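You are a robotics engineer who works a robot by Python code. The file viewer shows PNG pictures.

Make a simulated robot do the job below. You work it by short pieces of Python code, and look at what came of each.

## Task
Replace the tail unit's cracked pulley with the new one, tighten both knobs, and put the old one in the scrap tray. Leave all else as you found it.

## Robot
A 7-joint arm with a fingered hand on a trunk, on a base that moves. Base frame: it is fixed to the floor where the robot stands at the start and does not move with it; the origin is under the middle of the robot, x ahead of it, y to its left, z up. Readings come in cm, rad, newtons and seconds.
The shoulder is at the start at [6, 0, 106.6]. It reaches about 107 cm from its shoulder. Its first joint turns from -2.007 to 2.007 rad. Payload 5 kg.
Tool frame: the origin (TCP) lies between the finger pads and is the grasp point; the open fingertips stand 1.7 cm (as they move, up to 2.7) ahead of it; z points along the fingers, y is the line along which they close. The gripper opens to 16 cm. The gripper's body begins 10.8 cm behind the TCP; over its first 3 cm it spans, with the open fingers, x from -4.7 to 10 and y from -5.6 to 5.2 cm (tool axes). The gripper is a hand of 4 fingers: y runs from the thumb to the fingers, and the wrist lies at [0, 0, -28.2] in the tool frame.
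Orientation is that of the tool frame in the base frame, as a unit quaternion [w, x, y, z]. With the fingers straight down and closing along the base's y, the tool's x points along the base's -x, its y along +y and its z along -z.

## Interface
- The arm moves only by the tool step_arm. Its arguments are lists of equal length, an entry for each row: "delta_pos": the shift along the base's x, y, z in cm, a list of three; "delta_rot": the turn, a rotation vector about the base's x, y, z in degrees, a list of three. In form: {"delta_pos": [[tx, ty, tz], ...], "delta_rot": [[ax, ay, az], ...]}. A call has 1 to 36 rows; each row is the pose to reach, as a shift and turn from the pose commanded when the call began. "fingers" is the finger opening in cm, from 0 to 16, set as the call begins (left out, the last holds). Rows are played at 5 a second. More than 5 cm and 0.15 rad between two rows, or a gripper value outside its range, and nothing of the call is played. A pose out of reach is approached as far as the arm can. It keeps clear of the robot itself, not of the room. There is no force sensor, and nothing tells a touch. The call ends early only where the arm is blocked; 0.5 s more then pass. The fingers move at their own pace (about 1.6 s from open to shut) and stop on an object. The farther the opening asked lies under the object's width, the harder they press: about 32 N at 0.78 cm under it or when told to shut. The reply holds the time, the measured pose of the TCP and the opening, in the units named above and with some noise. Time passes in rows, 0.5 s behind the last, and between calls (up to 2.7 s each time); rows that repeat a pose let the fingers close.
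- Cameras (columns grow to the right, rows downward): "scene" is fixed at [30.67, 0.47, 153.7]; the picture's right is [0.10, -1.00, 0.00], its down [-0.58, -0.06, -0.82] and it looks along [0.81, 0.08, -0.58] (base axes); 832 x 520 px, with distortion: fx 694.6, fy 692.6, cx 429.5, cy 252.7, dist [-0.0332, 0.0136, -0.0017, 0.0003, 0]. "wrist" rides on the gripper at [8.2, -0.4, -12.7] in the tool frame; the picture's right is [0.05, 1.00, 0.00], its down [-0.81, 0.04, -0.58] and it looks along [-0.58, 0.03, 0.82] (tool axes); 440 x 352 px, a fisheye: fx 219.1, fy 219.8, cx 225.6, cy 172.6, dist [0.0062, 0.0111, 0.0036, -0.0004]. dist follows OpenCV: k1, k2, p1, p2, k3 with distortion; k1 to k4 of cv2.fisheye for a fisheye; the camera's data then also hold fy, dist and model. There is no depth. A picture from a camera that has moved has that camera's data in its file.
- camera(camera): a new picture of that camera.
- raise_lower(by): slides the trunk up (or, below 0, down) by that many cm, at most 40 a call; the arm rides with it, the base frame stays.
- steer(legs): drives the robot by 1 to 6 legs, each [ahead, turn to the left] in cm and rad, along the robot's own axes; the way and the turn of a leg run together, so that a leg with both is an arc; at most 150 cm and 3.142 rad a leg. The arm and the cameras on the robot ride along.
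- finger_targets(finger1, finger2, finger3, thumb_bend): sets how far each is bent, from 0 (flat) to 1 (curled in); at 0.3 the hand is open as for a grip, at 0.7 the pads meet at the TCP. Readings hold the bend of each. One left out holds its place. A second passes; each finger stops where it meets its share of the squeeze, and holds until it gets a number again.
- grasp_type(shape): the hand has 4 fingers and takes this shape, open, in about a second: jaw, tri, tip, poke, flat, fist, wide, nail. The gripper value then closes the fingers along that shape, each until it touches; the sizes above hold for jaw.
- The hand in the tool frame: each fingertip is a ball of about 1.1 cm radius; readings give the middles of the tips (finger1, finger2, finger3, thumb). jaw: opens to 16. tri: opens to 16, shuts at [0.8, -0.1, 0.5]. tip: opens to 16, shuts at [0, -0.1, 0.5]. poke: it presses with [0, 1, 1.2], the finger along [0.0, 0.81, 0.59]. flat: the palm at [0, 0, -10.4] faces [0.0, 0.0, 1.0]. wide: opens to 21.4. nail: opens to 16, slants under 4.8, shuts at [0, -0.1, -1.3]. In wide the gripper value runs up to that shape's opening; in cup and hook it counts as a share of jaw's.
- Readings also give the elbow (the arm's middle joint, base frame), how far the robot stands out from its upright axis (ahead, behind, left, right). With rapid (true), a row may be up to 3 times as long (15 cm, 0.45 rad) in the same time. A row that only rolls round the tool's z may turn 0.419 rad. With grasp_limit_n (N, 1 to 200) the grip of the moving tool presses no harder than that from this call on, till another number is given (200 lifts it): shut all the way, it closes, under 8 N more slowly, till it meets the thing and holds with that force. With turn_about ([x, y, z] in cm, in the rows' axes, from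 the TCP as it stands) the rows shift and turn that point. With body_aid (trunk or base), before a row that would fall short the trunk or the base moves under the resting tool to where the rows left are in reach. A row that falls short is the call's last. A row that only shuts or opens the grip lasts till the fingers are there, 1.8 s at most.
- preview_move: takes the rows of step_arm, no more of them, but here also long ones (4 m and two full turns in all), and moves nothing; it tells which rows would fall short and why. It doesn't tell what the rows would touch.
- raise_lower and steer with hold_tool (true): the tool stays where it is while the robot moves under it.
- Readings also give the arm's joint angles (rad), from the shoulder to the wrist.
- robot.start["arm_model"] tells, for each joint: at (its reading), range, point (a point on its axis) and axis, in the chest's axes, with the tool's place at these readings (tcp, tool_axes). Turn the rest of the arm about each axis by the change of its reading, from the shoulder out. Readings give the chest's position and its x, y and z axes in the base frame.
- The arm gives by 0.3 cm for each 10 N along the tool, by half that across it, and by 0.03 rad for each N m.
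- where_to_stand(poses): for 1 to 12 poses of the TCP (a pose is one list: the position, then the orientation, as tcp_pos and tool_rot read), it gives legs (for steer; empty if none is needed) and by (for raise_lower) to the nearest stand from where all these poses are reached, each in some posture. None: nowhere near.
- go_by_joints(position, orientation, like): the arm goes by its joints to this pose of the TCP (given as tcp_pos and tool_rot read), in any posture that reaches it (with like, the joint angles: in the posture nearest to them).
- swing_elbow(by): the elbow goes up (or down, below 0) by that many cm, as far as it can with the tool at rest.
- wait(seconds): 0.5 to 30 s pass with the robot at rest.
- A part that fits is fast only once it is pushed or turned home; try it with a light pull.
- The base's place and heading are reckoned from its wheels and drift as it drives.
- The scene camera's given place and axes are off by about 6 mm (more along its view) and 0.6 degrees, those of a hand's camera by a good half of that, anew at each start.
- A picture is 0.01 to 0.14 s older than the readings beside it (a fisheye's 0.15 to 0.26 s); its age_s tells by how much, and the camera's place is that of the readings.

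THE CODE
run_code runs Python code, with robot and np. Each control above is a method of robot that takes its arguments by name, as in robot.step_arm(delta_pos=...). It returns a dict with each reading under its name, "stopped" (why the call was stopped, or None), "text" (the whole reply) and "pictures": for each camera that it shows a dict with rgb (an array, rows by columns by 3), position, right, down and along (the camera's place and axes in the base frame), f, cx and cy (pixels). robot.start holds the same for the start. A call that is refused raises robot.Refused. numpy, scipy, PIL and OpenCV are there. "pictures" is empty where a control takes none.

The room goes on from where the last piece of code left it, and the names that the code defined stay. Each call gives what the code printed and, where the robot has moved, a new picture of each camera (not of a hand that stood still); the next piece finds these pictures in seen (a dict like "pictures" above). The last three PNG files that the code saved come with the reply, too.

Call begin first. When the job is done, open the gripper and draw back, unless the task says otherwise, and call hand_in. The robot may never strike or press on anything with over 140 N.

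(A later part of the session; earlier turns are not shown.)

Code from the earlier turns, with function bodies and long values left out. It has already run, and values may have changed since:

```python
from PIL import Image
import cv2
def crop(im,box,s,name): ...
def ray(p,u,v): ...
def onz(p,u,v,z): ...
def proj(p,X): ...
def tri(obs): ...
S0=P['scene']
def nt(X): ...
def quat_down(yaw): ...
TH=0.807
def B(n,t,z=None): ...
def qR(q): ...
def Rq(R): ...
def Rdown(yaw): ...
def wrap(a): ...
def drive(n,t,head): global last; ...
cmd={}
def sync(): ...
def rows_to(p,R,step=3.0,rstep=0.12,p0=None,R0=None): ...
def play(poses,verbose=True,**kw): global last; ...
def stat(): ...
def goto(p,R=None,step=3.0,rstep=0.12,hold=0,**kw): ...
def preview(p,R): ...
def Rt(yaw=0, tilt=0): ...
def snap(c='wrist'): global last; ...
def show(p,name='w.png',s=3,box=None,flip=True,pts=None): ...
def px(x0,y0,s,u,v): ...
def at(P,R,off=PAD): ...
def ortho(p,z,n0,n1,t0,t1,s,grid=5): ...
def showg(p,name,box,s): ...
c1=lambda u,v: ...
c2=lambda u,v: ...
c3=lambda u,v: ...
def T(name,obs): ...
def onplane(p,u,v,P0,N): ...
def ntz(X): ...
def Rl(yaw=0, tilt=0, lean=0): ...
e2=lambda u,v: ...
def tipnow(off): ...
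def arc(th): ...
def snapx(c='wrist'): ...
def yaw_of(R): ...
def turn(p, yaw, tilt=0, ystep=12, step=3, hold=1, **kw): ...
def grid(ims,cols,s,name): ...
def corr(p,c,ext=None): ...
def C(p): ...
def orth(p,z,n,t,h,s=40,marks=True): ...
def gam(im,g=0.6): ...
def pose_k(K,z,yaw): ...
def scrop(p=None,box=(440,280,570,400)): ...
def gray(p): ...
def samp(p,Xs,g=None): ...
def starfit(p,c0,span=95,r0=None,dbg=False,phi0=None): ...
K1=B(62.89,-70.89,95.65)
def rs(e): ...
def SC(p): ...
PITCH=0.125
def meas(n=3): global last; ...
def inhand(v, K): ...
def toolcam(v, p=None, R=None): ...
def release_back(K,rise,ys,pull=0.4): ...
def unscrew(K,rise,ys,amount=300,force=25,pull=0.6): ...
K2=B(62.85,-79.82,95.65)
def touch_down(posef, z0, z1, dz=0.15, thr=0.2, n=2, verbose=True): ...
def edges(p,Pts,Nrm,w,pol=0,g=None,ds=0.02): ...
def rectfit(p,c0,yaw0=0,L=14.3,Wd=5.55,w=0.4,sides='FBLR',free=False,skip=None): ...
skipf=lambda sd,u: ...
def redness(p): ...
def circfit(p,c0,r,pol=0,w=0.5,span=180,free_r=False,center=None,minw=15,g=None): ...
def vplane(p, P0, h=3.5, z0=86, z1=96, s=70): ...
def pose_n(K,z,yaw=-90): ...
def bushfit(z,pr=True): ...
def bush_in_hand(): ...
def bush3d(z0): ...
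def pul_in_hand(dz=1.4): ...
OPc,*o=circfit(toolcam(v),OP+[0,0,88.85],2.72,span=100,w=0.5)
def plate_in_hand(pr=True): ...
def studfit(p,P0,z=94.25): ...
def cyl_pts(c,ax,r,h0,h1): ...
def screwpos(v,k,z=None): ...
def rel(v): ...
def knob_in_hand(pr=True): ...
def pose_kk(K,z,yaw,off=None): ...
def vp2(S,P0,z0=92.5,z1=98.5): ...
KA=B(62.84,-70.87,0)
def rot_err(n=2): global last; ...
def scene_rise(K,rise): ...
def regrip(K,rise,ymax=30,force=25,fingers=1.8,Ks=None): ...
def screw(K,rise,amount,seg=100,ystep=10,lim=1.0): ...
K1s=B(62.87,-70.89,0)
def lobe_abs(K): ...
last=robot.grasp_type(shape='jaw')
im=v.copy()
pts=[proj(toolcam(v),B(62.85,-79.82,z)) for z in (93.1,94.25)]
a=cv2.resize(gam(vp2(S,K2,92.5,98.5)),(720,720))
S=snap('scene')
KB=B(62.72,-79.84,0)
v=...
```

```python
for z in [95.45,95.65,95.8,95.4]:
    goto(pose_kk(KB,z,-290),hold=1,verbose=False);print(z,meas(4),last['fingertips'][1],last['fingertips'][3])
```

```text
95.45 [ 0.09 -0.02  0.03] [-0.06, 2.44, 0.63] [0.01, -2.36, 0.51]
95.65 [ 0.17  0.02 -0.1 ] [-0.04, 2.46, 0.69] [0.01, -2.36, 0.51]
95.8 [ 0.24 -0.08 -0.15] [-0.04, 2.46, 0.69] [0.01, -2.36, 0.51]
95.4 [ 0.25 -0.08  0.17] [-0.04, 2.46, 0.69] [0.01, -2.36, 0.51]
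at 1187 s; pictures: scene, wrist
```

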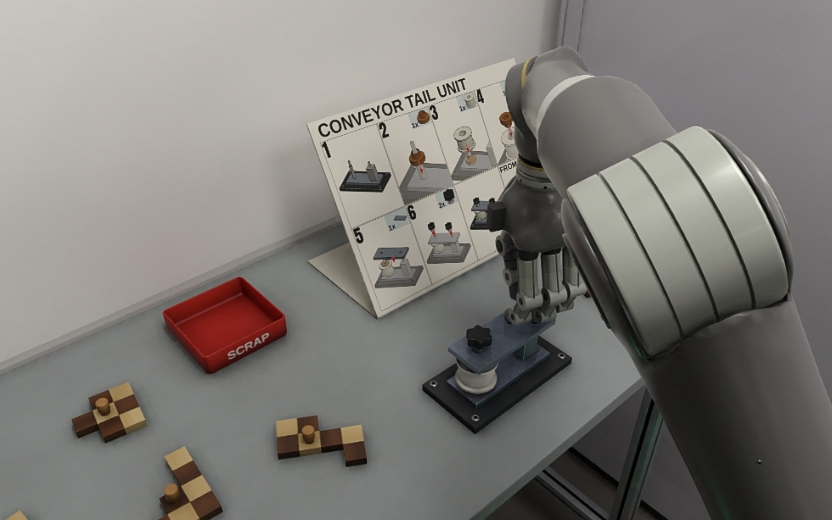

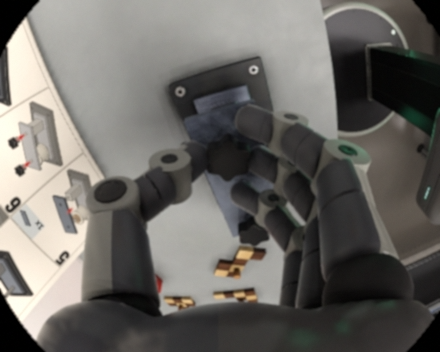

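```python
PADK=np.array([0,0.08,0.55])
KB=B(62.80,-79.83,0);K2s=B(62.82,-79.9,95.65)
rise=0.43
ys=regrip(KB,rise,ymax=15,Ks=K2s)
rise,stop=screw(KB,rise-0.04,ys+290,seg=100,ystep=10)
print(rise,stop)
```

```text
scene rise/lobe/fit [ 0.43 11.13  0.01]
  lobe 12.2 [ 62.88 -80.05  96.08] ys 12.2 fit 0.009
yaw -88 rise 0.36 twist 0.12 [-0.14 -0.17  0.09] dlobe -0.2 [0.01 0.11] tips 2.54 -2.32
yaw -188 rise 0.32 twist 0.13 [-0.08  0.05  0.1 ] dlobe 0.1 [-0.06  0.14] tips 2.54 -2.32
yaw -288 rise 0.29 twist -0.13 [ 0.07 -0.04  0.19] dlobe -4.0 [-0.07  0.24] tips 2.51 -2.32
yaw -290 rise 0.29 twist 0.01 [ 0.09 -0.04  0.18] dlobe -6.4 [-0.06  0.3 ] tips 2.46 -2.32
0.28507928799265786 False
at 1207 s; pictures: scene, wrist
```

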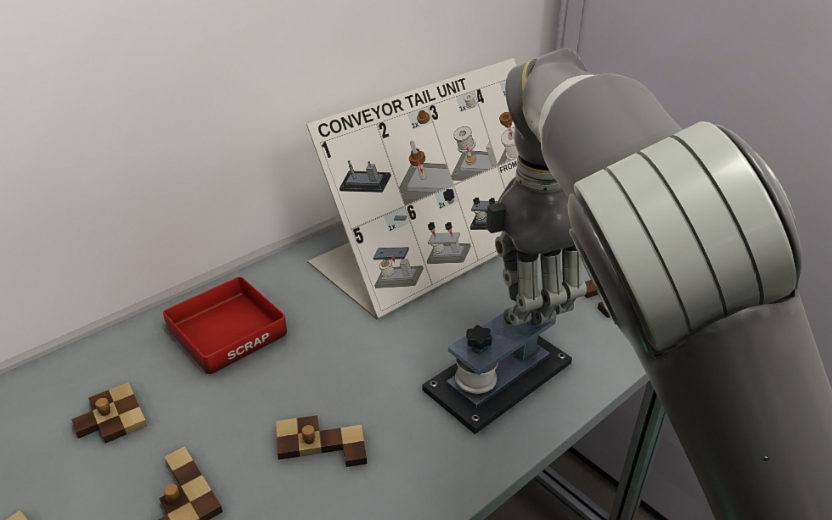

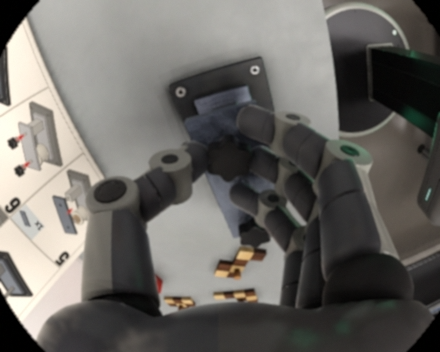

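```python
KB=B(62.80,-79.86,0)
rise=0.33
ys=regrip(KB,rise,ymax=15,Ks=K2s)
rise,stop=screw(KB,rise,ys+288,seg=100,ystep=10)
print(rise,stop)
```

```text
scene rise/lobe/fit [ 0.31 11.1   0.02]
  lobe 11.1 [ 62.78 -80.1   95.98] ys 11.1 fit 0.01
yaw -89 rise 0.30 twist 0.09 [-0.15 -0.09  0.18] dlobe 0.5 [0.09 0.12] tips 2.47 -2.25
yaw -189 rise 0.26 twist 0.21 [0.04 0.02 0.19] dlobe 0.3 [0.01 0.13] tips 2.47 -2.25
yaw -288 rise 0.23 twist -0.07 [ 0.1  -0.01  0.24] dlobe -0.9 [0.03 0.21] tips 2.59 -2.25
0.22614049724622376 False
at 1224 s; pictures: scene, wrist
```

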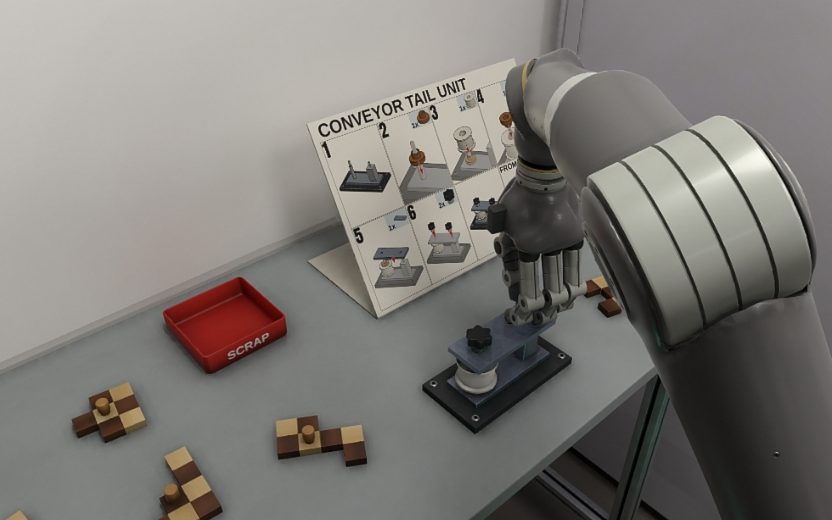

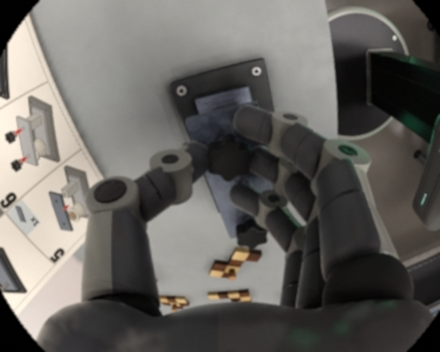

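```python
ys=regrip(KB,rise+0.03,ymax=15,Ks=K2s)
rise,stop=screw(KB,rise+0.03,ys+288,seg=76,ystep=10,lim=0.6)
print(rise,stop)
```

```text
scene rise/lobe/fit [ 0.21 12.55  0.01]
  lobe 12.1 [ 62.79 -80.05  95.91] ys 12.1 fit 0.008
yaw -64 rise 0.23 twist -0.15 [-0.11 -0.15  0.32] dlobe -3.8 [0.03 0.27] tips 2.48 -2.39
yaw -140 rise 0.20 twist -0.29 [-0.06  0.13  0.12] dlobe 1.8 [0.01 0.13] tips 2.48 -2.34
yaw -216 rise 0.18 twist -0.10 [0.07 0.09 0.06] dlobe 1.5 [-0.    0.16] tips 2.56 -2.34
yaw -288 rise 0.15 twist -0.24 [0.07 0.05 0.2 ] dlobe -4.2 [-0.07  0.32] tips 2.47 -2.34
0.15194629577737245 False
at 1245 s; pictures: scene, wrist
```

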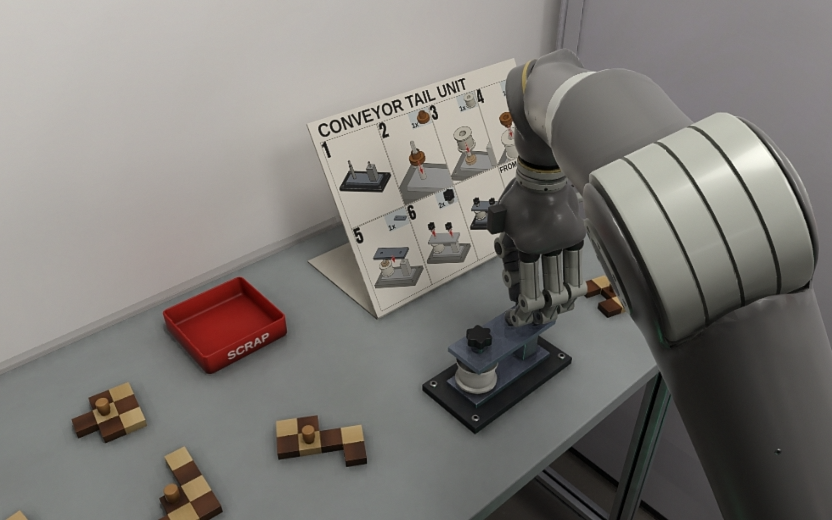

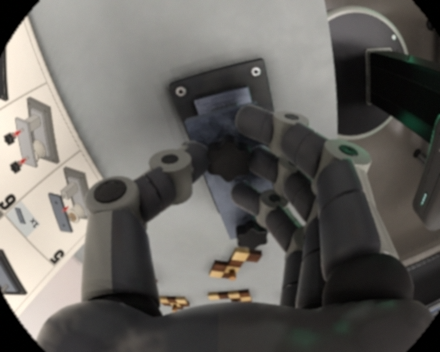

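```python
rise=0.16
ys=regrip(KB,rise,ymax=15,Ks=K2s)
y0=cmd['yaw'];done=0
for d in [80,50,40,30,25,25,25,25]:
    done+=d;r=max(rise-PITCH*done/360,0)
    turn(pose_kk(KB,94.97+r,y0-done),y0-done,ystep=8,hold=0,verbose=False)
    er,e=rot_err(3);v=knob_in_hand(False)
    print('done %d yaw %.0f twist %.2f'%(done,cmd['yaw'],er),e,'dlobe %.1f'%v['dl'],v['loc'][:2],last['fingertips'][1][:2],last['fingertips'][3][:2])
    if er>0.45 or v['dl']>5.5: break
```

```text
scene rise/lobe/fit [ 0.11 13.13  0.01]
  lobe 13.3 [ 62.74 -79.96  95.81] ys 13.3 fit 0.01
done 80 yaw -67 twist 0.06 [-0.02 -0.02  0.17] dlobe -4.2 [-0.03  0.22] [0.02, 2.44] [0.02, -2.37]
done 130 yaw -117 twist -0.22 [-0.13 -0.02  0.08] dlobe 25.5 [-0.11 -0.33] [0.02, 2.44] [0.01, -2.38]
at 1261 s; pictures: scene, wrist
```

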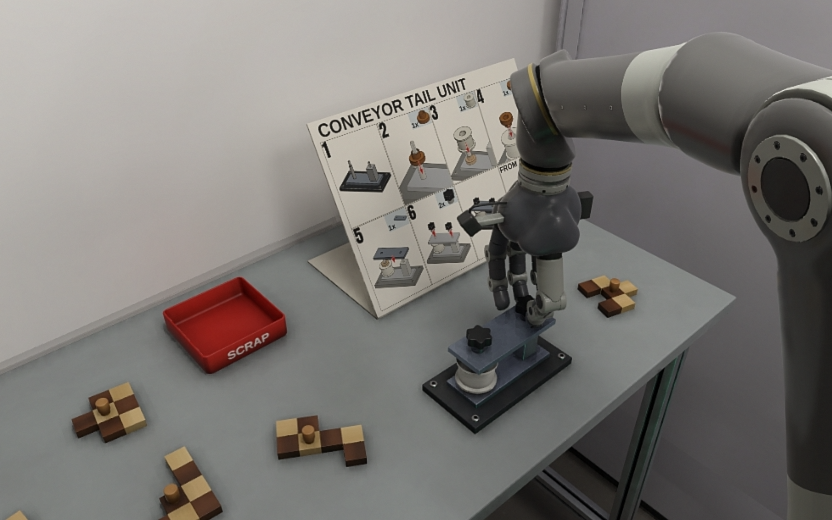

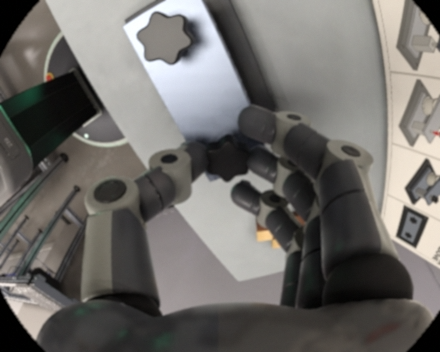

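```python
ims=[cv2.resize(gam(v['rgb'][115:200,185:270]),None,fx=4,fy=4,interpolation=cv2.INTER_CUBIC)]
for d in [40,30,25,25,25,25]:
    done+=d;r=max(rise-PITCH*done/360,0)
    turn(pose_kk(KB,94.97+r,y0-done),y0-done,ystep=8,hold=0,verbose=False)
    er,e=rot_err(3);v=knob_in_hand(False)
    ims.append(cv2.resize(gam(v['rgb'][115:200,185:270]),None,fx=4,fy=4,interpolation=cv2.INTER_CUBIC))
    print('done %d yaw %.0f twist %.2f'%(done,cmd['yaw'],er),e,'dlobe %.1f'%v['dl'],v['loc'][:2],last['fingertips'][1][:2],last['fingertips'][3][:2])
    if er>0.45 or v['dl']>5.5: break
while len(ims)<8: ims.append(ims[0]*0)
Image.fromarray(np.vstack([np.hstack(ims[:4]),np.hstack(ims[4:8])])).save('w.png')
```

```text
done 170 yaw -157 twist -0.03 [-0.08  0.13  0.06] dlobe -1.3 [-0.03  0.16] [0.02, 2.44] [0.07, -2.33]
done 200 yaw -187 twist 0.04 [ 0.05  0.12 -0.05] dlobe 1.2 [-0.06  0.12] [0.02, 2.44] [-0.09, -2.3]
done 225 yaw -212 twist 0.04 [-0.01  0.08  0.04] dlobe 1.2 [-0.04  0.14] [0.02, 2.44] [-0.09, -2.3]
done 250 yaw -237 twist 0.01 [ 0.17  0.1  -0.04] dlobe -0.2 [-0.01  0.16] [0.02, 2.44] [-0.09, -2.3]
done 275 yaw -262 twist 0.07 [0.14 0.1  0.06] dlobe -17.7 [-0.08  0.53] [0.02, 2.44] [-0.09, -2.3]
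done 300 yaw -287 twist -0.25 [0.14 0.07 0.05] dlobe -0.6 [-0.02  0.18] [0.02, 2.44] [-0.09, -2.3]
at 1274 s; pictures: scene, wrist, w.png
```

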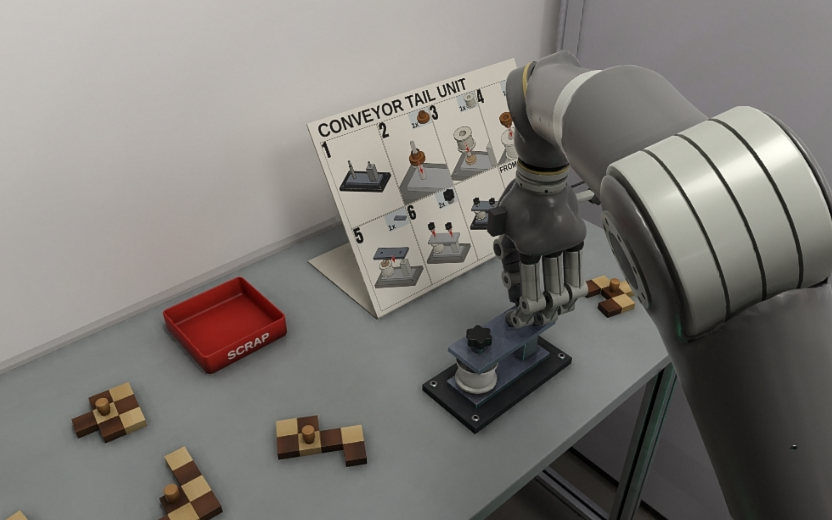

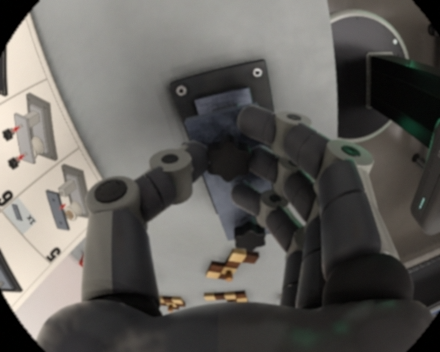

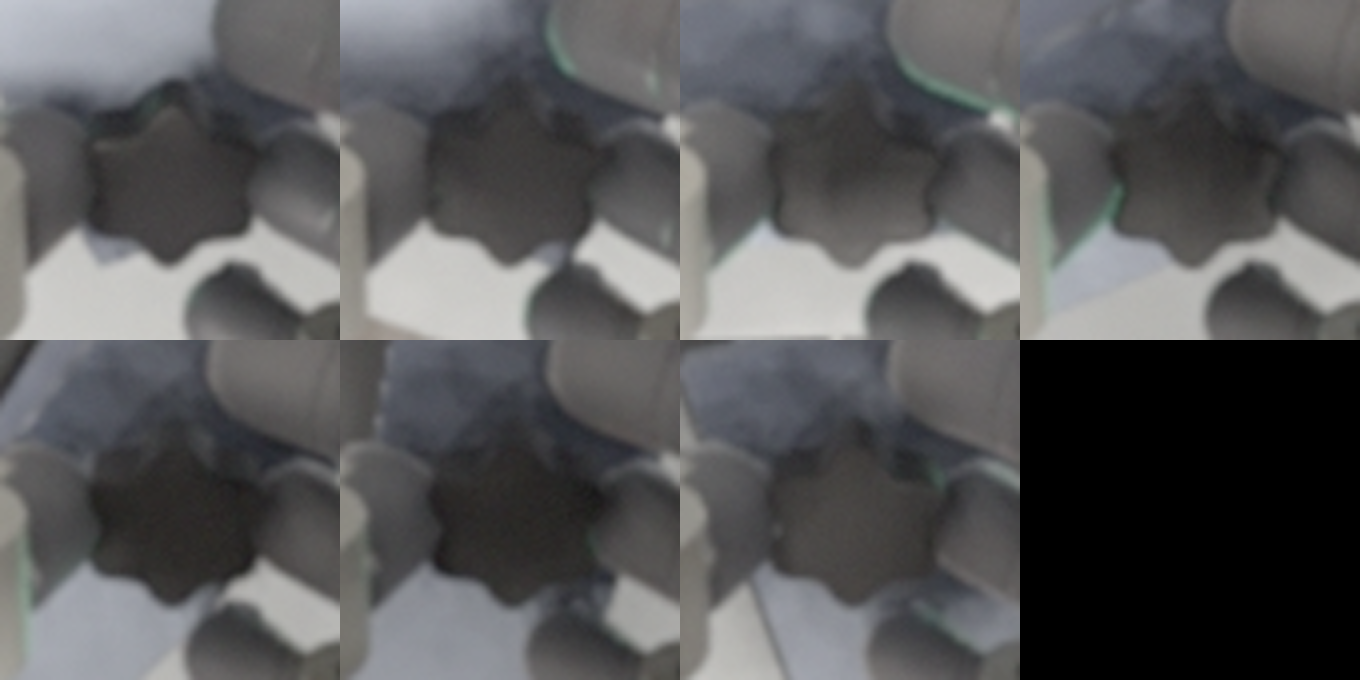

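```python
goto(cmd['p'],fingers=4.6,hold=3,verbose=False)
turn(pose_k(KB,95.1,-90)[0],-90,ystep=20,hold=1,verbose=False)
print('scene rise/lobe/fit',np.round(scene_rise(K2s,0.02),2), 'K1',np.round(scene_rise(K1s,0.0),2))
lb,ft,v=lobe_abs(KB);print(lb,ft)
goto(pose_k(KB,100,-90)[0],step=2,hold=1,verbose=False)
last=robot.grasp_type(shape='tip')
goto(cmd['p'],fingers=4.8,hold=6)
print(last['fingertips'])
v=snapx();c,*o=starfit(toolcam(v),B(62.8,-79.86,95.67),span=80,r0=1.45);print(ntz(c),np.round(o,3))
```

```text
scene rise/lobe/fit [ 0.01 15.66  0.01] K1 [-0.02 22.19  0.02]
17.079312398260306 0.007745123907744178
t 1283.6 tcp nt [ 62.9  -79.79] z 100.55 err [-0.02  0.09  0.  ] [-0.04 -0.11 -0.29] open 4.74 j [-0.093, 0.204, -0.494, 1.674, -0.349, 1.532, -0.876]
[[2.96, 12.52, -1.45], [0.04, 3.33, 0.64], [-3.01, 12.23, -1.27], [0.01, -3.64, 0.44]]
[ 62.67 -79.87  95.67] [14.15  1.43  0.1   0.06]
at 1284 s; pictures: scene, wrist
```

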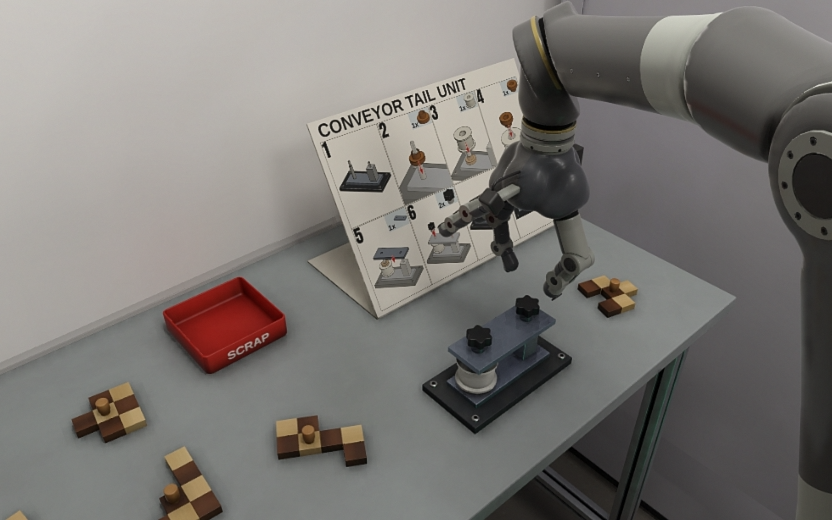

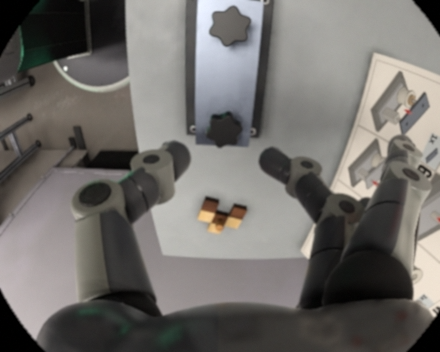

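```python
KB=B(62.77,-79.86,0)
ys=-104.3
turn(pose_k(KB,97.5,ys)[0],ys,ystep=7,hold=0,verbose=False)
goto(pose_k(KB,95.0,ys)[0],step=1,hold=2)
v=knob_in_hand()
goto(cmd['p'],fingers=0,grasp_limit_n=32,hold=7)
print(last['fingertips'])
def step_t(yw):
    turn(pose_k(KB,95.0,yw)[0],yw,ystep=3.5,verbose=False)
    er,e=rot_err(5);v=knob_in_hand(False)
    print(round(yw,1),'twist %.2f'%er,e,'dl %.1f'%v['dl'],'lobe %.1f'%((yw+v['dl'])%60),v['loc'][:2],last['fingertips'][1],last['fingertips'][3], last.get('opening'))
    return er,e,v
ims=[]
for k in range(0,7):
    er,e,v=step_t(ys-14*k)
    ims.append(cv2.resize(gam(v['rgb'][115:200,185:270]),None,fx=4,fy=4,interpolation=cv2.INTER_CUBIC))
    if er>0.75 or np.hypot(e[0],e[1])>0.35: break
while len(ims)<8: ims.append(ims[0]*0)
Image.fromarray(np.vstack([np.hstack(ims[:4]),np.hstack(ims[4:8])])).save('w.png')
```

```text
t 1285.7 tcp nt [ 62.73 -79.86] z 95.54 err [-0.07 -0.06 -0.01] [-0.1   0.06 -0.25] open 4.74 j [-0.141, 0.246, -0.555, 1.763, -0.257, 1.388, -0.607]
knob [ 62.7  -79.84  95.6 ] tool [ 0.01 -0.13 -0.05] dlobe 0.7 0.014
t 1289.1 tcp nt [ 62.77 -79.85] z 95.55 err [-0.04 -0.02  0.  ] [-0.1   0.06 -0.25] open 2.6 j [-0.141, 0.246, -0.555, 1.765, -0.255, 1.386, -0.606]
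[[3.06, 9.65, 0.46], [-0.07, 2.19, 0.47], [-3.03, 9.61, 0.39], [0.01, -2.53, 0.35]]
-104.3 twist -0.25 [-0.04  0.02  0.  ] dl 0.7 lobe 16.4 [-0.08 -0.14] [-0.07, 2.19, 0.47] [0.01, -2.53, 0.35] 2.6
-118.3 twist 0.04 [-0.05  0.02 -0.01] dl 9.0 lobe 10.7 [-0.16 -0.31] [-0.07, 2.19, 0.47] [0.01, -2.53, 0.35] 2.59
-132.3 twist -0.29 [-0.05  0.03  0.  ] dl -0.5 lobe 47.2 [-0.14 -0.26] [-0.03, 2.2, 0.6] [0.01, -2.53, 0.35] 2.59
-146.3 twist -0.08 [-0.05  0.05 -0.01] dl -1.2 lobe 32.5 [-0.08 -0.09] [-0.03, 2.2, 0.6] [0.01, -2.53, 0.35] 2.59
-160.3 twist 0.08 [-0.05  0.05 -0.01] dl -1.6 lobe 18.1 [-0.09 -0.07] [-0.03, 2.2, 0.6] [0.01, -2.53, 0.35] 2.59
-174.3 twist 0.17 [-0.06  0.06 -0.01] dl -0.3 lobe 5.4 [-0.09 -0.09] [-0.03, 2.2, 0.6] [0.04, -2.52, 0.3] 2.58
-188.3 twist -0.02 [-0.03  0.08 -0.03] dl 0.7 lobe 52.4 [-0.11 -0.08] [-0.03, 2.2, 0.6] [-0.01, -2.39, 0.33] 2.66
at 1307 s; pictures: scene, wrist, w.png
```

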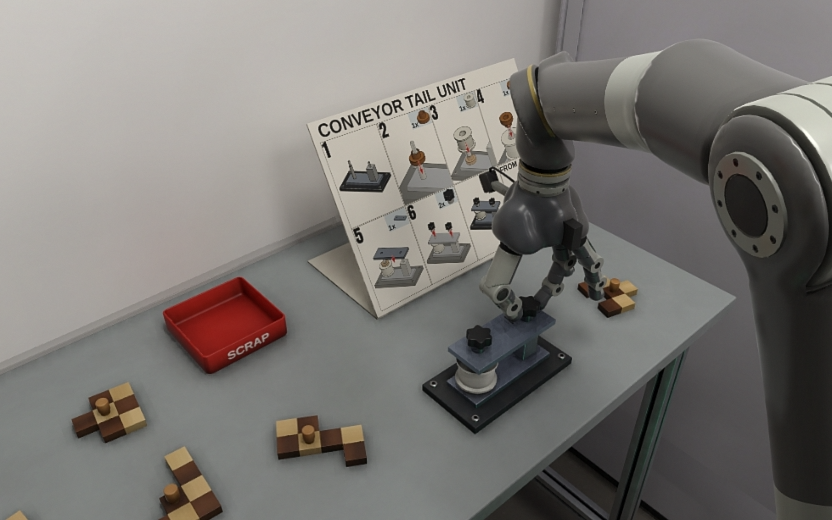

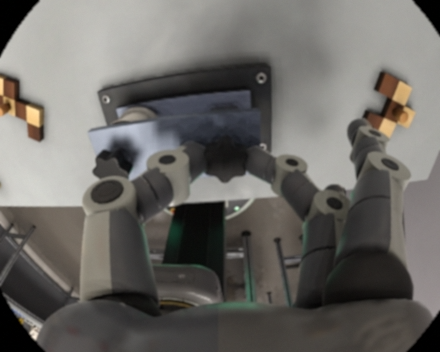

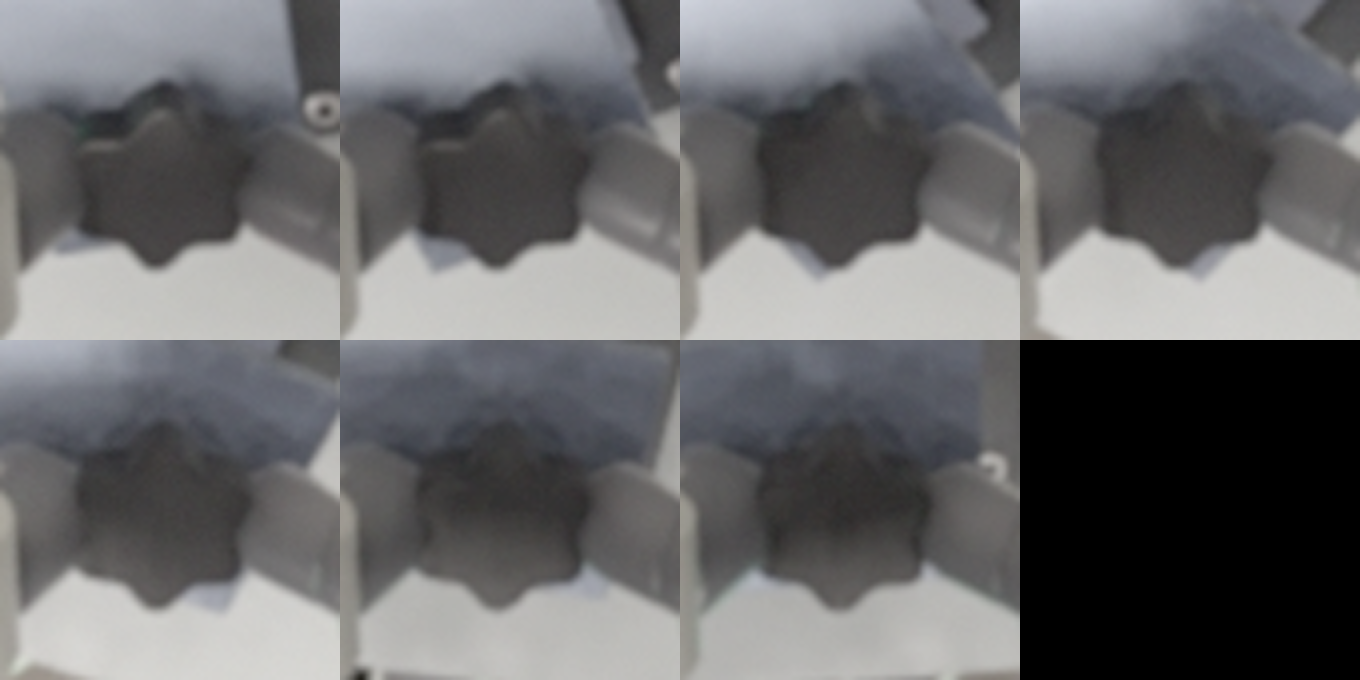

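```python
ims=[]
yw=cmd['yaw']
for k in range(1,8):
    er,e,v=step_t(yw-13*k)
    ims.append(cv2.resize(gam(v['rgb'][115:200,185:270]),None,fx=4,fy=4,interpolation=cv2.INTER_CUBIC))
    if er>0.95 or np.hypot(e[0],e[1])>0.35: break
while len(ims)<8: ims.append(ims[0]*0)
Image.fromarray(np.vstack([np.hstack(ims[:4]),np.hstack(ims[4:8])])).save('w.png')
```

```text
-201.3 twist 0.36 [-0.06  0.1  -0.05] dl 1.0 lobe 39.7 [-0.08 -0.07] [-0.03, 2.2, 0.6] [-0.01, -2.39, 0.33] 2.6
-214.3 twist 0.56 [-0.04  0.1  -0.05] dl 1.6 lobe 27.3 [-0.08 -0.07] [-0.03, 2.2, 0.6] [-0.01, -2.39, 0.33] 2.6
-227.3 twist 0.49 [-0.03  0.09 -0.05] dl 2.4 lobe 15.1 [-0.07 -0.08] [-0.03, 2.2, 0.6] [-0.01, -2.39, 0.33] 2.59
-240.3 twist 0.51 [-0.02  0.09 -0.01] dl 2.7 lobe 2.4 [-0.04 -0.07] [-0.03, 2.2, 0.6] [-0.01, -2.37, 0.44] 2.56
-253.3 twist 0.82 [-0.02  0.07  0.  ] dl 3.8 lobe 50.5 [-0.03 -0.09] [-0.03, 2.2, 0.6] [-0.01, -2.37, 0.44] 2.53
-266.3 twist 0.55 [-0.01  0.07 -0.01] dl 4.9 lobe 38.6 [-0.04 -0.08] [-0.03, 2.2, 0.6] [-0.01, -2.37, 0.44] 2.52
-279.3 twist 0.85 [-0.    0.06 -0.01] dl 5.7 lobe 26.4 [-0.03 -0.08] [-0.03, 2.2, 0.6] [-0.01, -2.37, 0.44] 2.52
at 1326 s; pictures: scene, wrist, w.png
```

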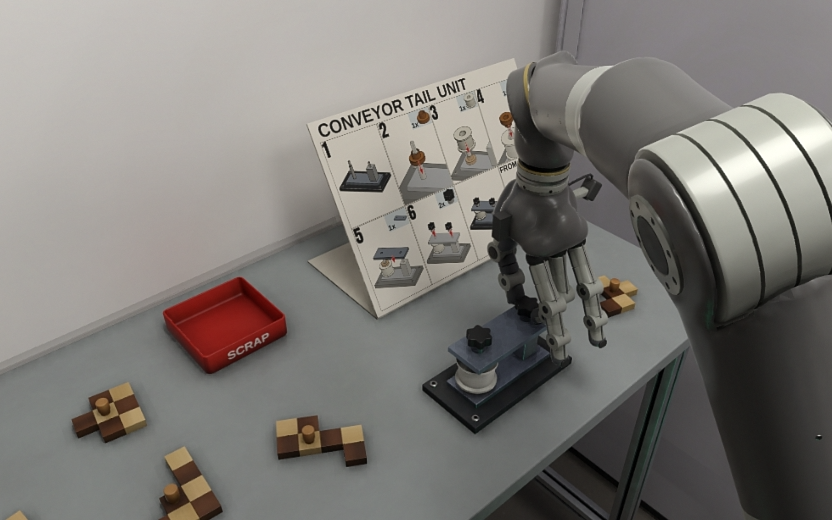

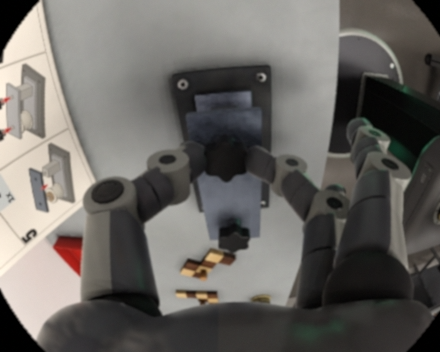

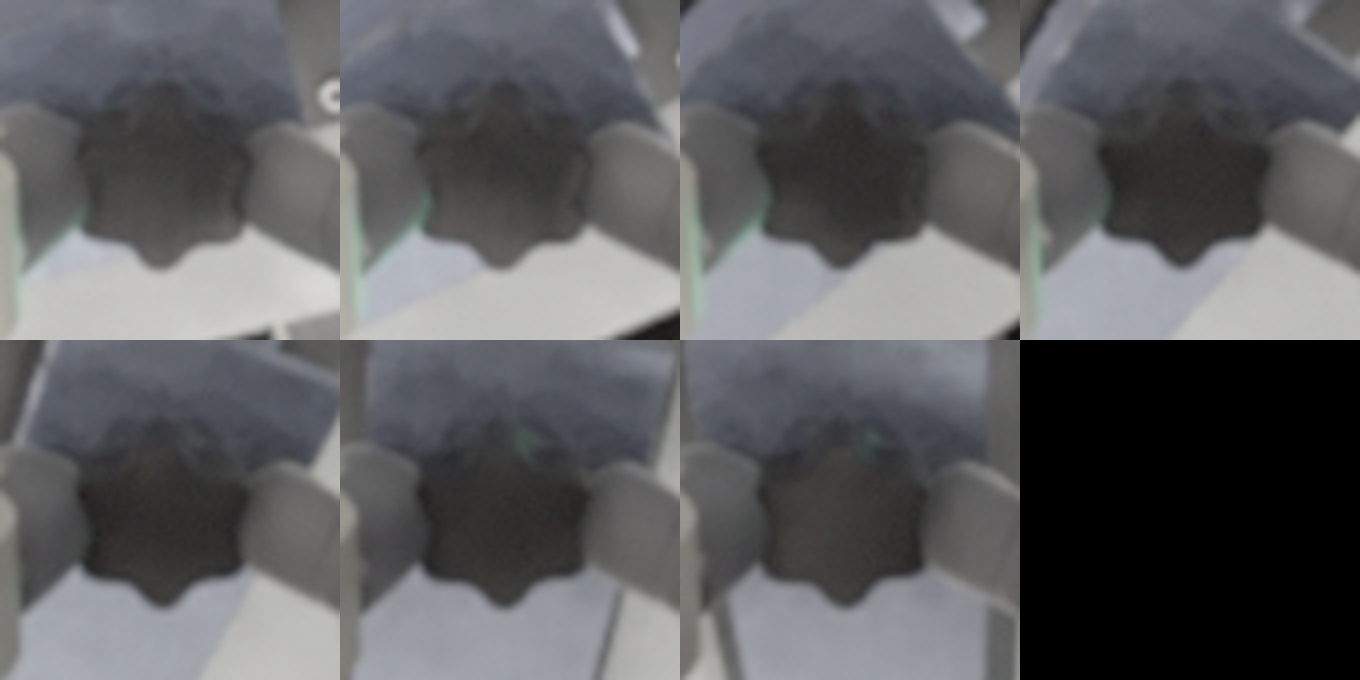

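```python
er,e,v=step_t(-284)
er,e,v=step_t(-288.5)
turn(pose_k(KB,95.0,-285)[0],-285,ystep=2.5,verbose=False)
goto(cmd['p'],fingers=5.0,hold=4)
lb,ft,v=lobe_abs(KB);print(lb,ft)
goto(pose_k(KB,101.0,-285)[0],step=1.5,hold=1)
turn(pose_k(KB,101.0,-90)[0],-90,ystep=18,hold=1)
last=robot.grasp_type(shape='jaw')
goto(cmd['p'],fingers=7.5,hold=5)
print('K2',np.round(scene_rise(K2s,0.0),2), 'K1',np.round(scene_rise(K1s,0.0),2))
S=snap('scene')
Image.fromarray(np.hstack([cv2.resize(gam(scrop(q,(415,285,580,440))),None,fx=4.5,fy=4.5,interpolation=cv2.INTER_CUBIC) for q in (S0,S)])).save('s.png') if False else None
Image.fromarray(cv2.resize(gam(scrop(S,(415,285,580,440))),None,fx=6,fy=6,interpolation=cv2.INTER_CUBIC)).save('s.png')
```

```text
-284 twist 1.15 [-0.    0.05 -0.01] dl 5.9 lobe 21.9 [-0.04 -0.07] [-0.03, 2.2, 0.6] [-0.01, -2.37, 0.44] 2.51
-288.5 twist 1.18 [-0.    0.05 -0.01] dl 6.8 lobe 18.3 [-0.03 -0.07] [-0.03, 2.2, 0.6] [-0.01, -2.37, 0.44] 2.52
t 1334.0 tcp nt [ 62.88 -79.74] z 95.72 err [0.03 0.18 0.17] [-0.2   0.11 -0.06] open 4.92 j [-0.595, 0.422, -1.168, 1.763, -0.016, 1.464, 2.288]
20.19643158753913 0.006341754071113925
t 1335.4 tcp nt [ 62.88 -79.82] z 101.60 err [0.09 0.13 0.05] [-0.06 -0.1  -0.06] open 4.94 j [-0.62, 0.367, -1.201, 1.656, -0.14, 1.625, 2.272]
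t 1338.4 tcp nt [ 62.8 -79.9] z 101.58 err [ 0.01 -0.04  0.03] [0.26 0.02 0.07] open 4.94 j [-0.138, 0.201, -0.55, 1.658, -0.349, 1.562, -0.906]
t 1342.3 tcp nt [ 62.8 -79.9] z 101.56 err [ 0.01 -0.04  0.01] [ 0.15  0.06 -0.29] open 7.41 j [-0.138, 0.202, -0.552, 1.658, -0.347, 1.562, -0.901]
K2 [-0.03 20.59  0.02] K1 [-0.02 22.17  0.01]
at 1342 s; pictures: scene, wrist, s.png
```

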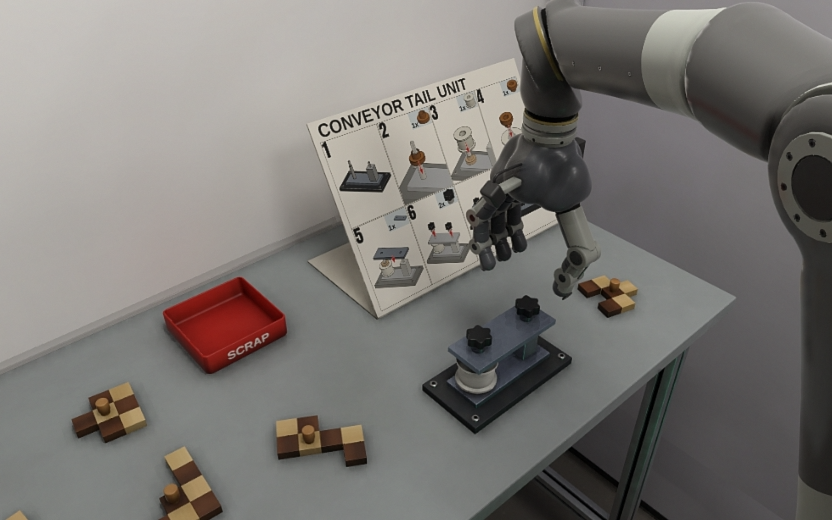

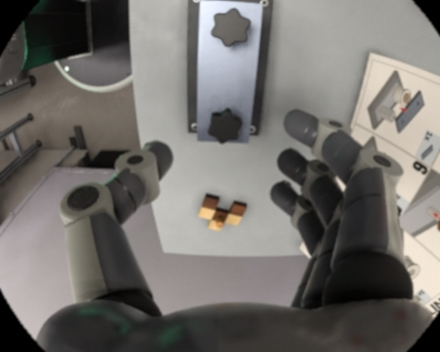

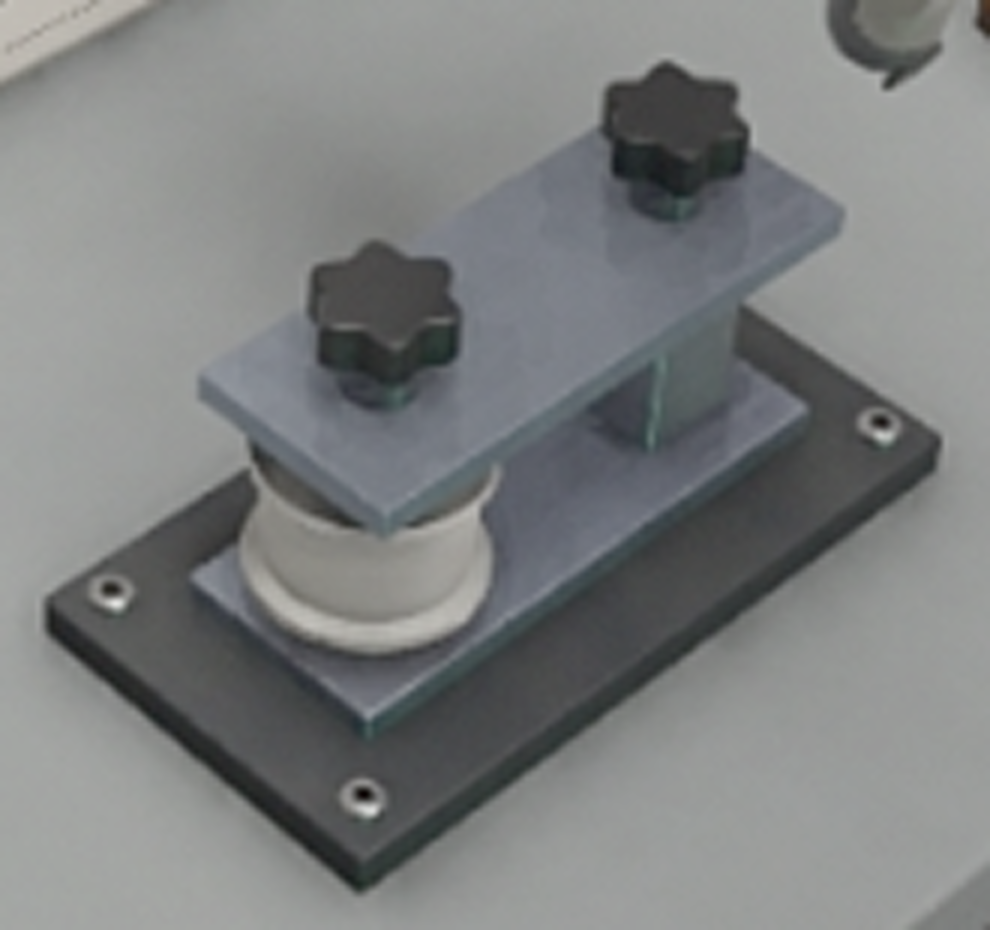

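```python
ys=-37.8
turn(pose_k(KA,101,ys)[0],ys,ystep=7,hold=0,verbose=False)
last=robot.grasp_type(shape='tip')
goto(cmd['p'],fingers=4.8,hold=6,verbose=False)
goto(pose_k(KA,97.5,ys)[0],step=1.5,hold=0,verbose=False)
goto(pose_k(KA,95.0,ys)[0],step=1,hold=2)
v=knob_in_hand()
goto(cmd['p'],fingers=0,grasp_limit_n=32,hold=7)
for yw in [ys,ys-4,ys-8,ys-11]:
    turn(pose_k(KA,95.0,yw)[0],yw,ystep=2.5,verbose=False)
    er,e=rot_err(6);lb,ft,v=lobe_abs(KA)
    print(round(yw,1),'twist %.2f'%er,e,'lobe %.1f'%lb,round(ft,3), last.get('opening'))
    if np.hypot(e[0],e[1])>0.3 or er>1.6: break
```

```text
t 1351.0 tcp nt [ 62.85 -70.8 ] z 95.62 err [-0.04  0.01  0.07] [-0.12  0.11 -0.06] open 4.8 j [-0.178, 0.169, -0.372, 1.836, -0.316, 1.36, -1.524]
knob [ 62.92 -71.    95.6 ] tool [-0.14 -0.11 -0.05] dlobe -0.5 0.008
t 1354.3 tcp nt [ 62.73 -70.81] z 95.51 err [-0.11 -0.09 -0.04] [-0.01  0.11 -0.06] open 2.49 j [-0.176, 0.169, -0.372, 1.838, -0.312, 1.358, -1.525]
-37.8 twist -0.06 [-0.13  0.02 -0.04] lobe 21.8 0.005 2.49
-41.8 twist 0.49 [-0.12  0.02 -0.02] lobe 21.0 0.009 2.52
-45.8 twist 1.05 [-0.12  0.02 -0.02] lobe 19.2 0.012 2.52
-48.8 twist 1.07 [-0.11  0.01 -0.01] lobe 17.1 0.012 2.52
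at 1365 s; pictures: scene, wrist
```

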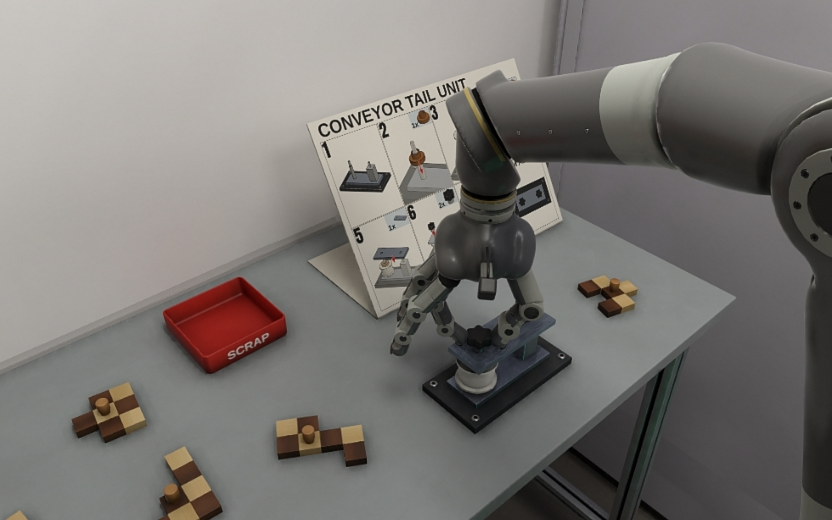

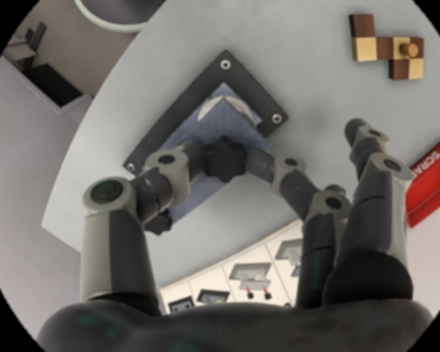

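```python
turn(pose_k(KA,95.0,-45)[0],-45,ystep=2.5,verbose=False)
goto(cmd['p'],fingers=4.8,hold=4,verbose=False)
goto(pose_k(KA,102.0,-45)[0],step=1.5,hold=1)
last=robot.grasp_type(shape='jaw')
goto(cmd['p'],fingers=7.5,hold=4,verbose=False)
print(ntz(OPc))
turn(pose_k(B(57.95,-30,0),102,0)[0],0,ystep=6,step=3,hold=2)
v=snapx();Image.fromarray(v['rgb']).resize((880,704)).save('w.png')
```

```text
t 1369.3 tcp nt [ 63.03 -70.82] z 102.65 err [0.09 0.12 0.1 ] [ 0.11  0.34 -0.09] open 4.77 j [-0.246, 0.131, -0.443, 1.703, -0.405, 1.578, -1.475]
[ 57.95 -30.01  88.85]
t 1376.6 tcp nt [ 57.89 -29.76] z 102.57 err [-0.18  0.09  0.02] [-0.3   0.12  0.07] open 7.5 j [-0.723, 0.271, -0.052, 1.508, -0.476, 1.637, -1.407]
at 1377 s; pictures: scene, wrist, w.png
```

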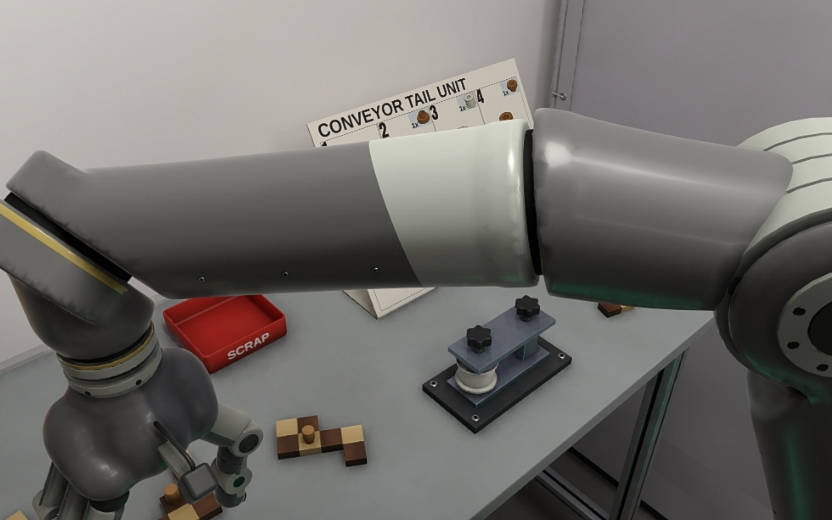

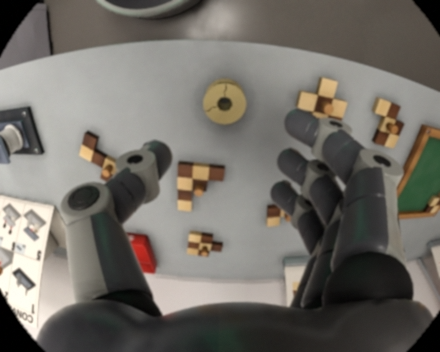

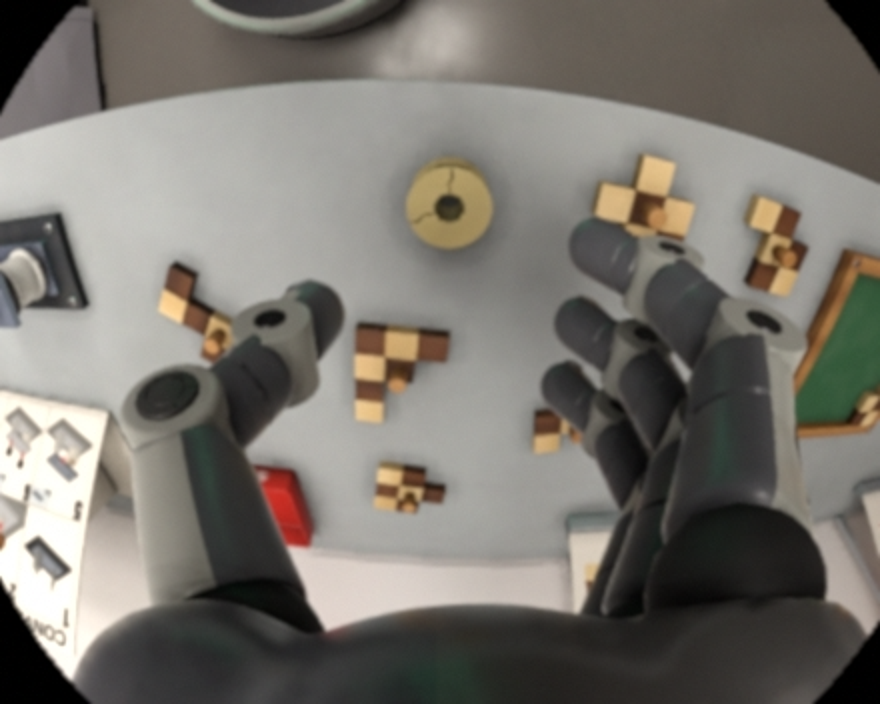

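```python
v=snapx();c,*o=circfit(toolcam(v),OPc,2.72,span=100,w=0.5);print(ntz(c),np.round(o,2))
def P7(p,R): 
    q=R.as_quat();return list(map(float,p))+[float(q[3]),float(q[0]),float(q[1]),float(q[2])]
for yw in (0,-45,-90):
    poses=[P7(*pose_k(B(57.95,-30,0),86.7,yw)),P7(*pose_k(B(95.5,-50,0),87,yw)),P7(*pose_k(B(95.5,-50,0),98,yw))]
    r=robot.where_to_stand(poses=poses);print(yw,r['text'][:300])
print(last['robot x, y, heading'],nt(np.array(last['robot x, y, heading'])),TH)
```

```text
[ 58.   -30.05  88.85] [2.72 0.02 1.  ]
0 legs: [[22.5, 0.0]]
by: 10.0
-45 legs: [[22.5, 0.0]]
by: 10.0
-90 legs: [[22.5, 0.0]]
by: 10.0
[52.13, -36.11, 0.795] [  9.99 -62.62] 0.807
at 1377 s; pictures: scene, wrist
```

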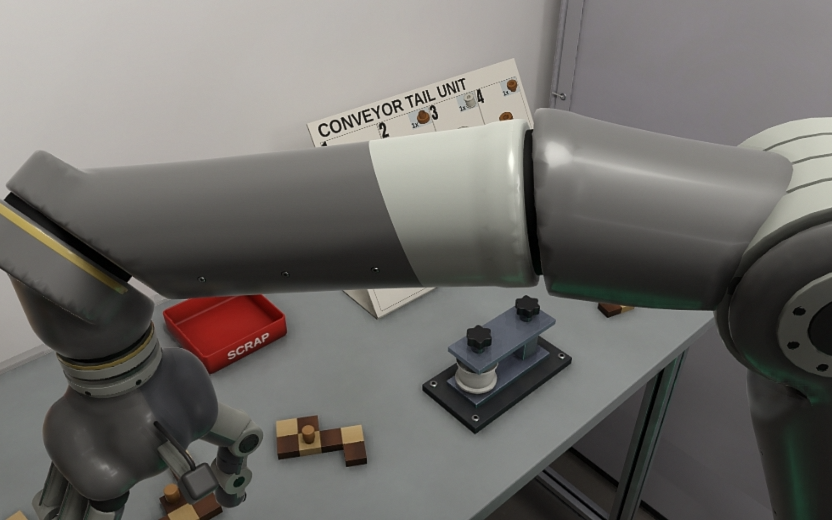

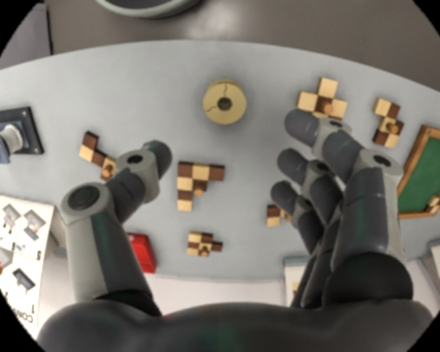

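```python
goto(pose_k(B(57.95,-30,0),106,0)[0],hold=1)
last=robot.steer(legs=[[12.0,0.0]]);print(last['stopped'],last['robot x, y, heading'],nt(np.array(last['robot x, y, heading'])))
sync();stat()
turn(pose_k(B(70,-30,0),106,0)[0],0,hold=1)
pt=pose_k(B(95.5,-50,0),87,0)[0]
r=robot.preview_move(delta_pos=[(pt+[0,0,15]-cmd['p']).tolist(),(pt-cmd['p']).tolist()],delta_rot=[[0,0,0]]*2);print(r['text'])
```

```text
t 1377.3 tcp nt [ 57.94 -29.82] z 106.51 err [-0.11  0.08 -0.04] [-0.2   0.17  0.07] open 7.5 j [-0.719, 0.264, -0.049, 1.415, -0.534, 1.768, -1.463]
None [60.9, -27.66, 0.793] [ 22.15 -63.11]
t 1378.8 tcp nt [ 70.26 -30.1 ] z 106.50 err [0. 0. 0.] [0. 0. 0.] open 7.5 j [-0.719, 0.265, -0.049, 1.414, -0.536, 1.768, -1.463]
t 1379.3 tcp nt [ 69.84 -30.06] z 106.72 err [-0.03 -0.19  0.17] [-0.26  0.02  0.02] open 7.5 j [-0.723, 0.262, -0.047, 1.417, -0.536, 1.768, -1.457]
every row is in reach
fingertips at the last pose, as now bent (base frame): [[96.5, 35.4, 87.1], [98.6, 37.6, 87.1], [100.6, 39.8, 87.0], [105.6, 30.8, 87.3]]
at 1379 s; pictures: scene, wrist
```

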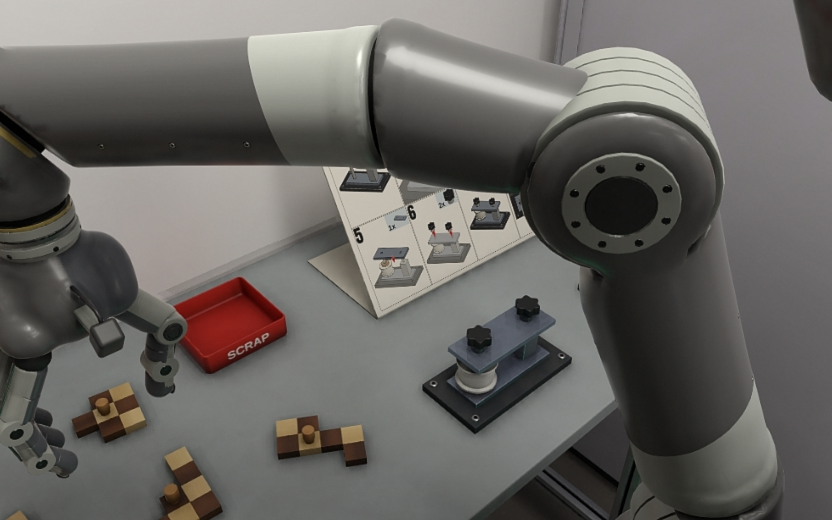

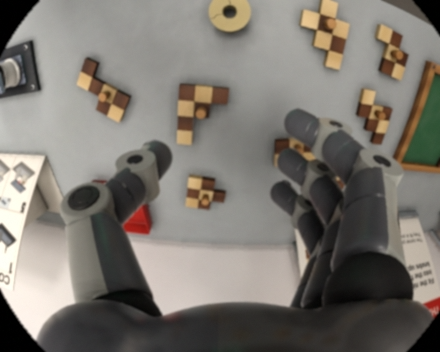

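```python
turn(pose_k(B(90,-49,0),104,0)[0],0,step=2.5,hold=3)
v=snapx();vt=v
Image.fromarray(v['rgb']).resize((1320,1056),Image.BICUBIC).save('w.png')
```

```text
t 1382.4 tcp nt [ 89.84 -49.01] z 104.58 err [-0.07 -0.16  0.03] [ 0.04 -0.11  0.02] open 7.5 j [-0.319, 0.557, -0.14, 1.037, -0.529, 1.881, -1.986]
at 1382 s; pictures: scene, wrist, w.png
```

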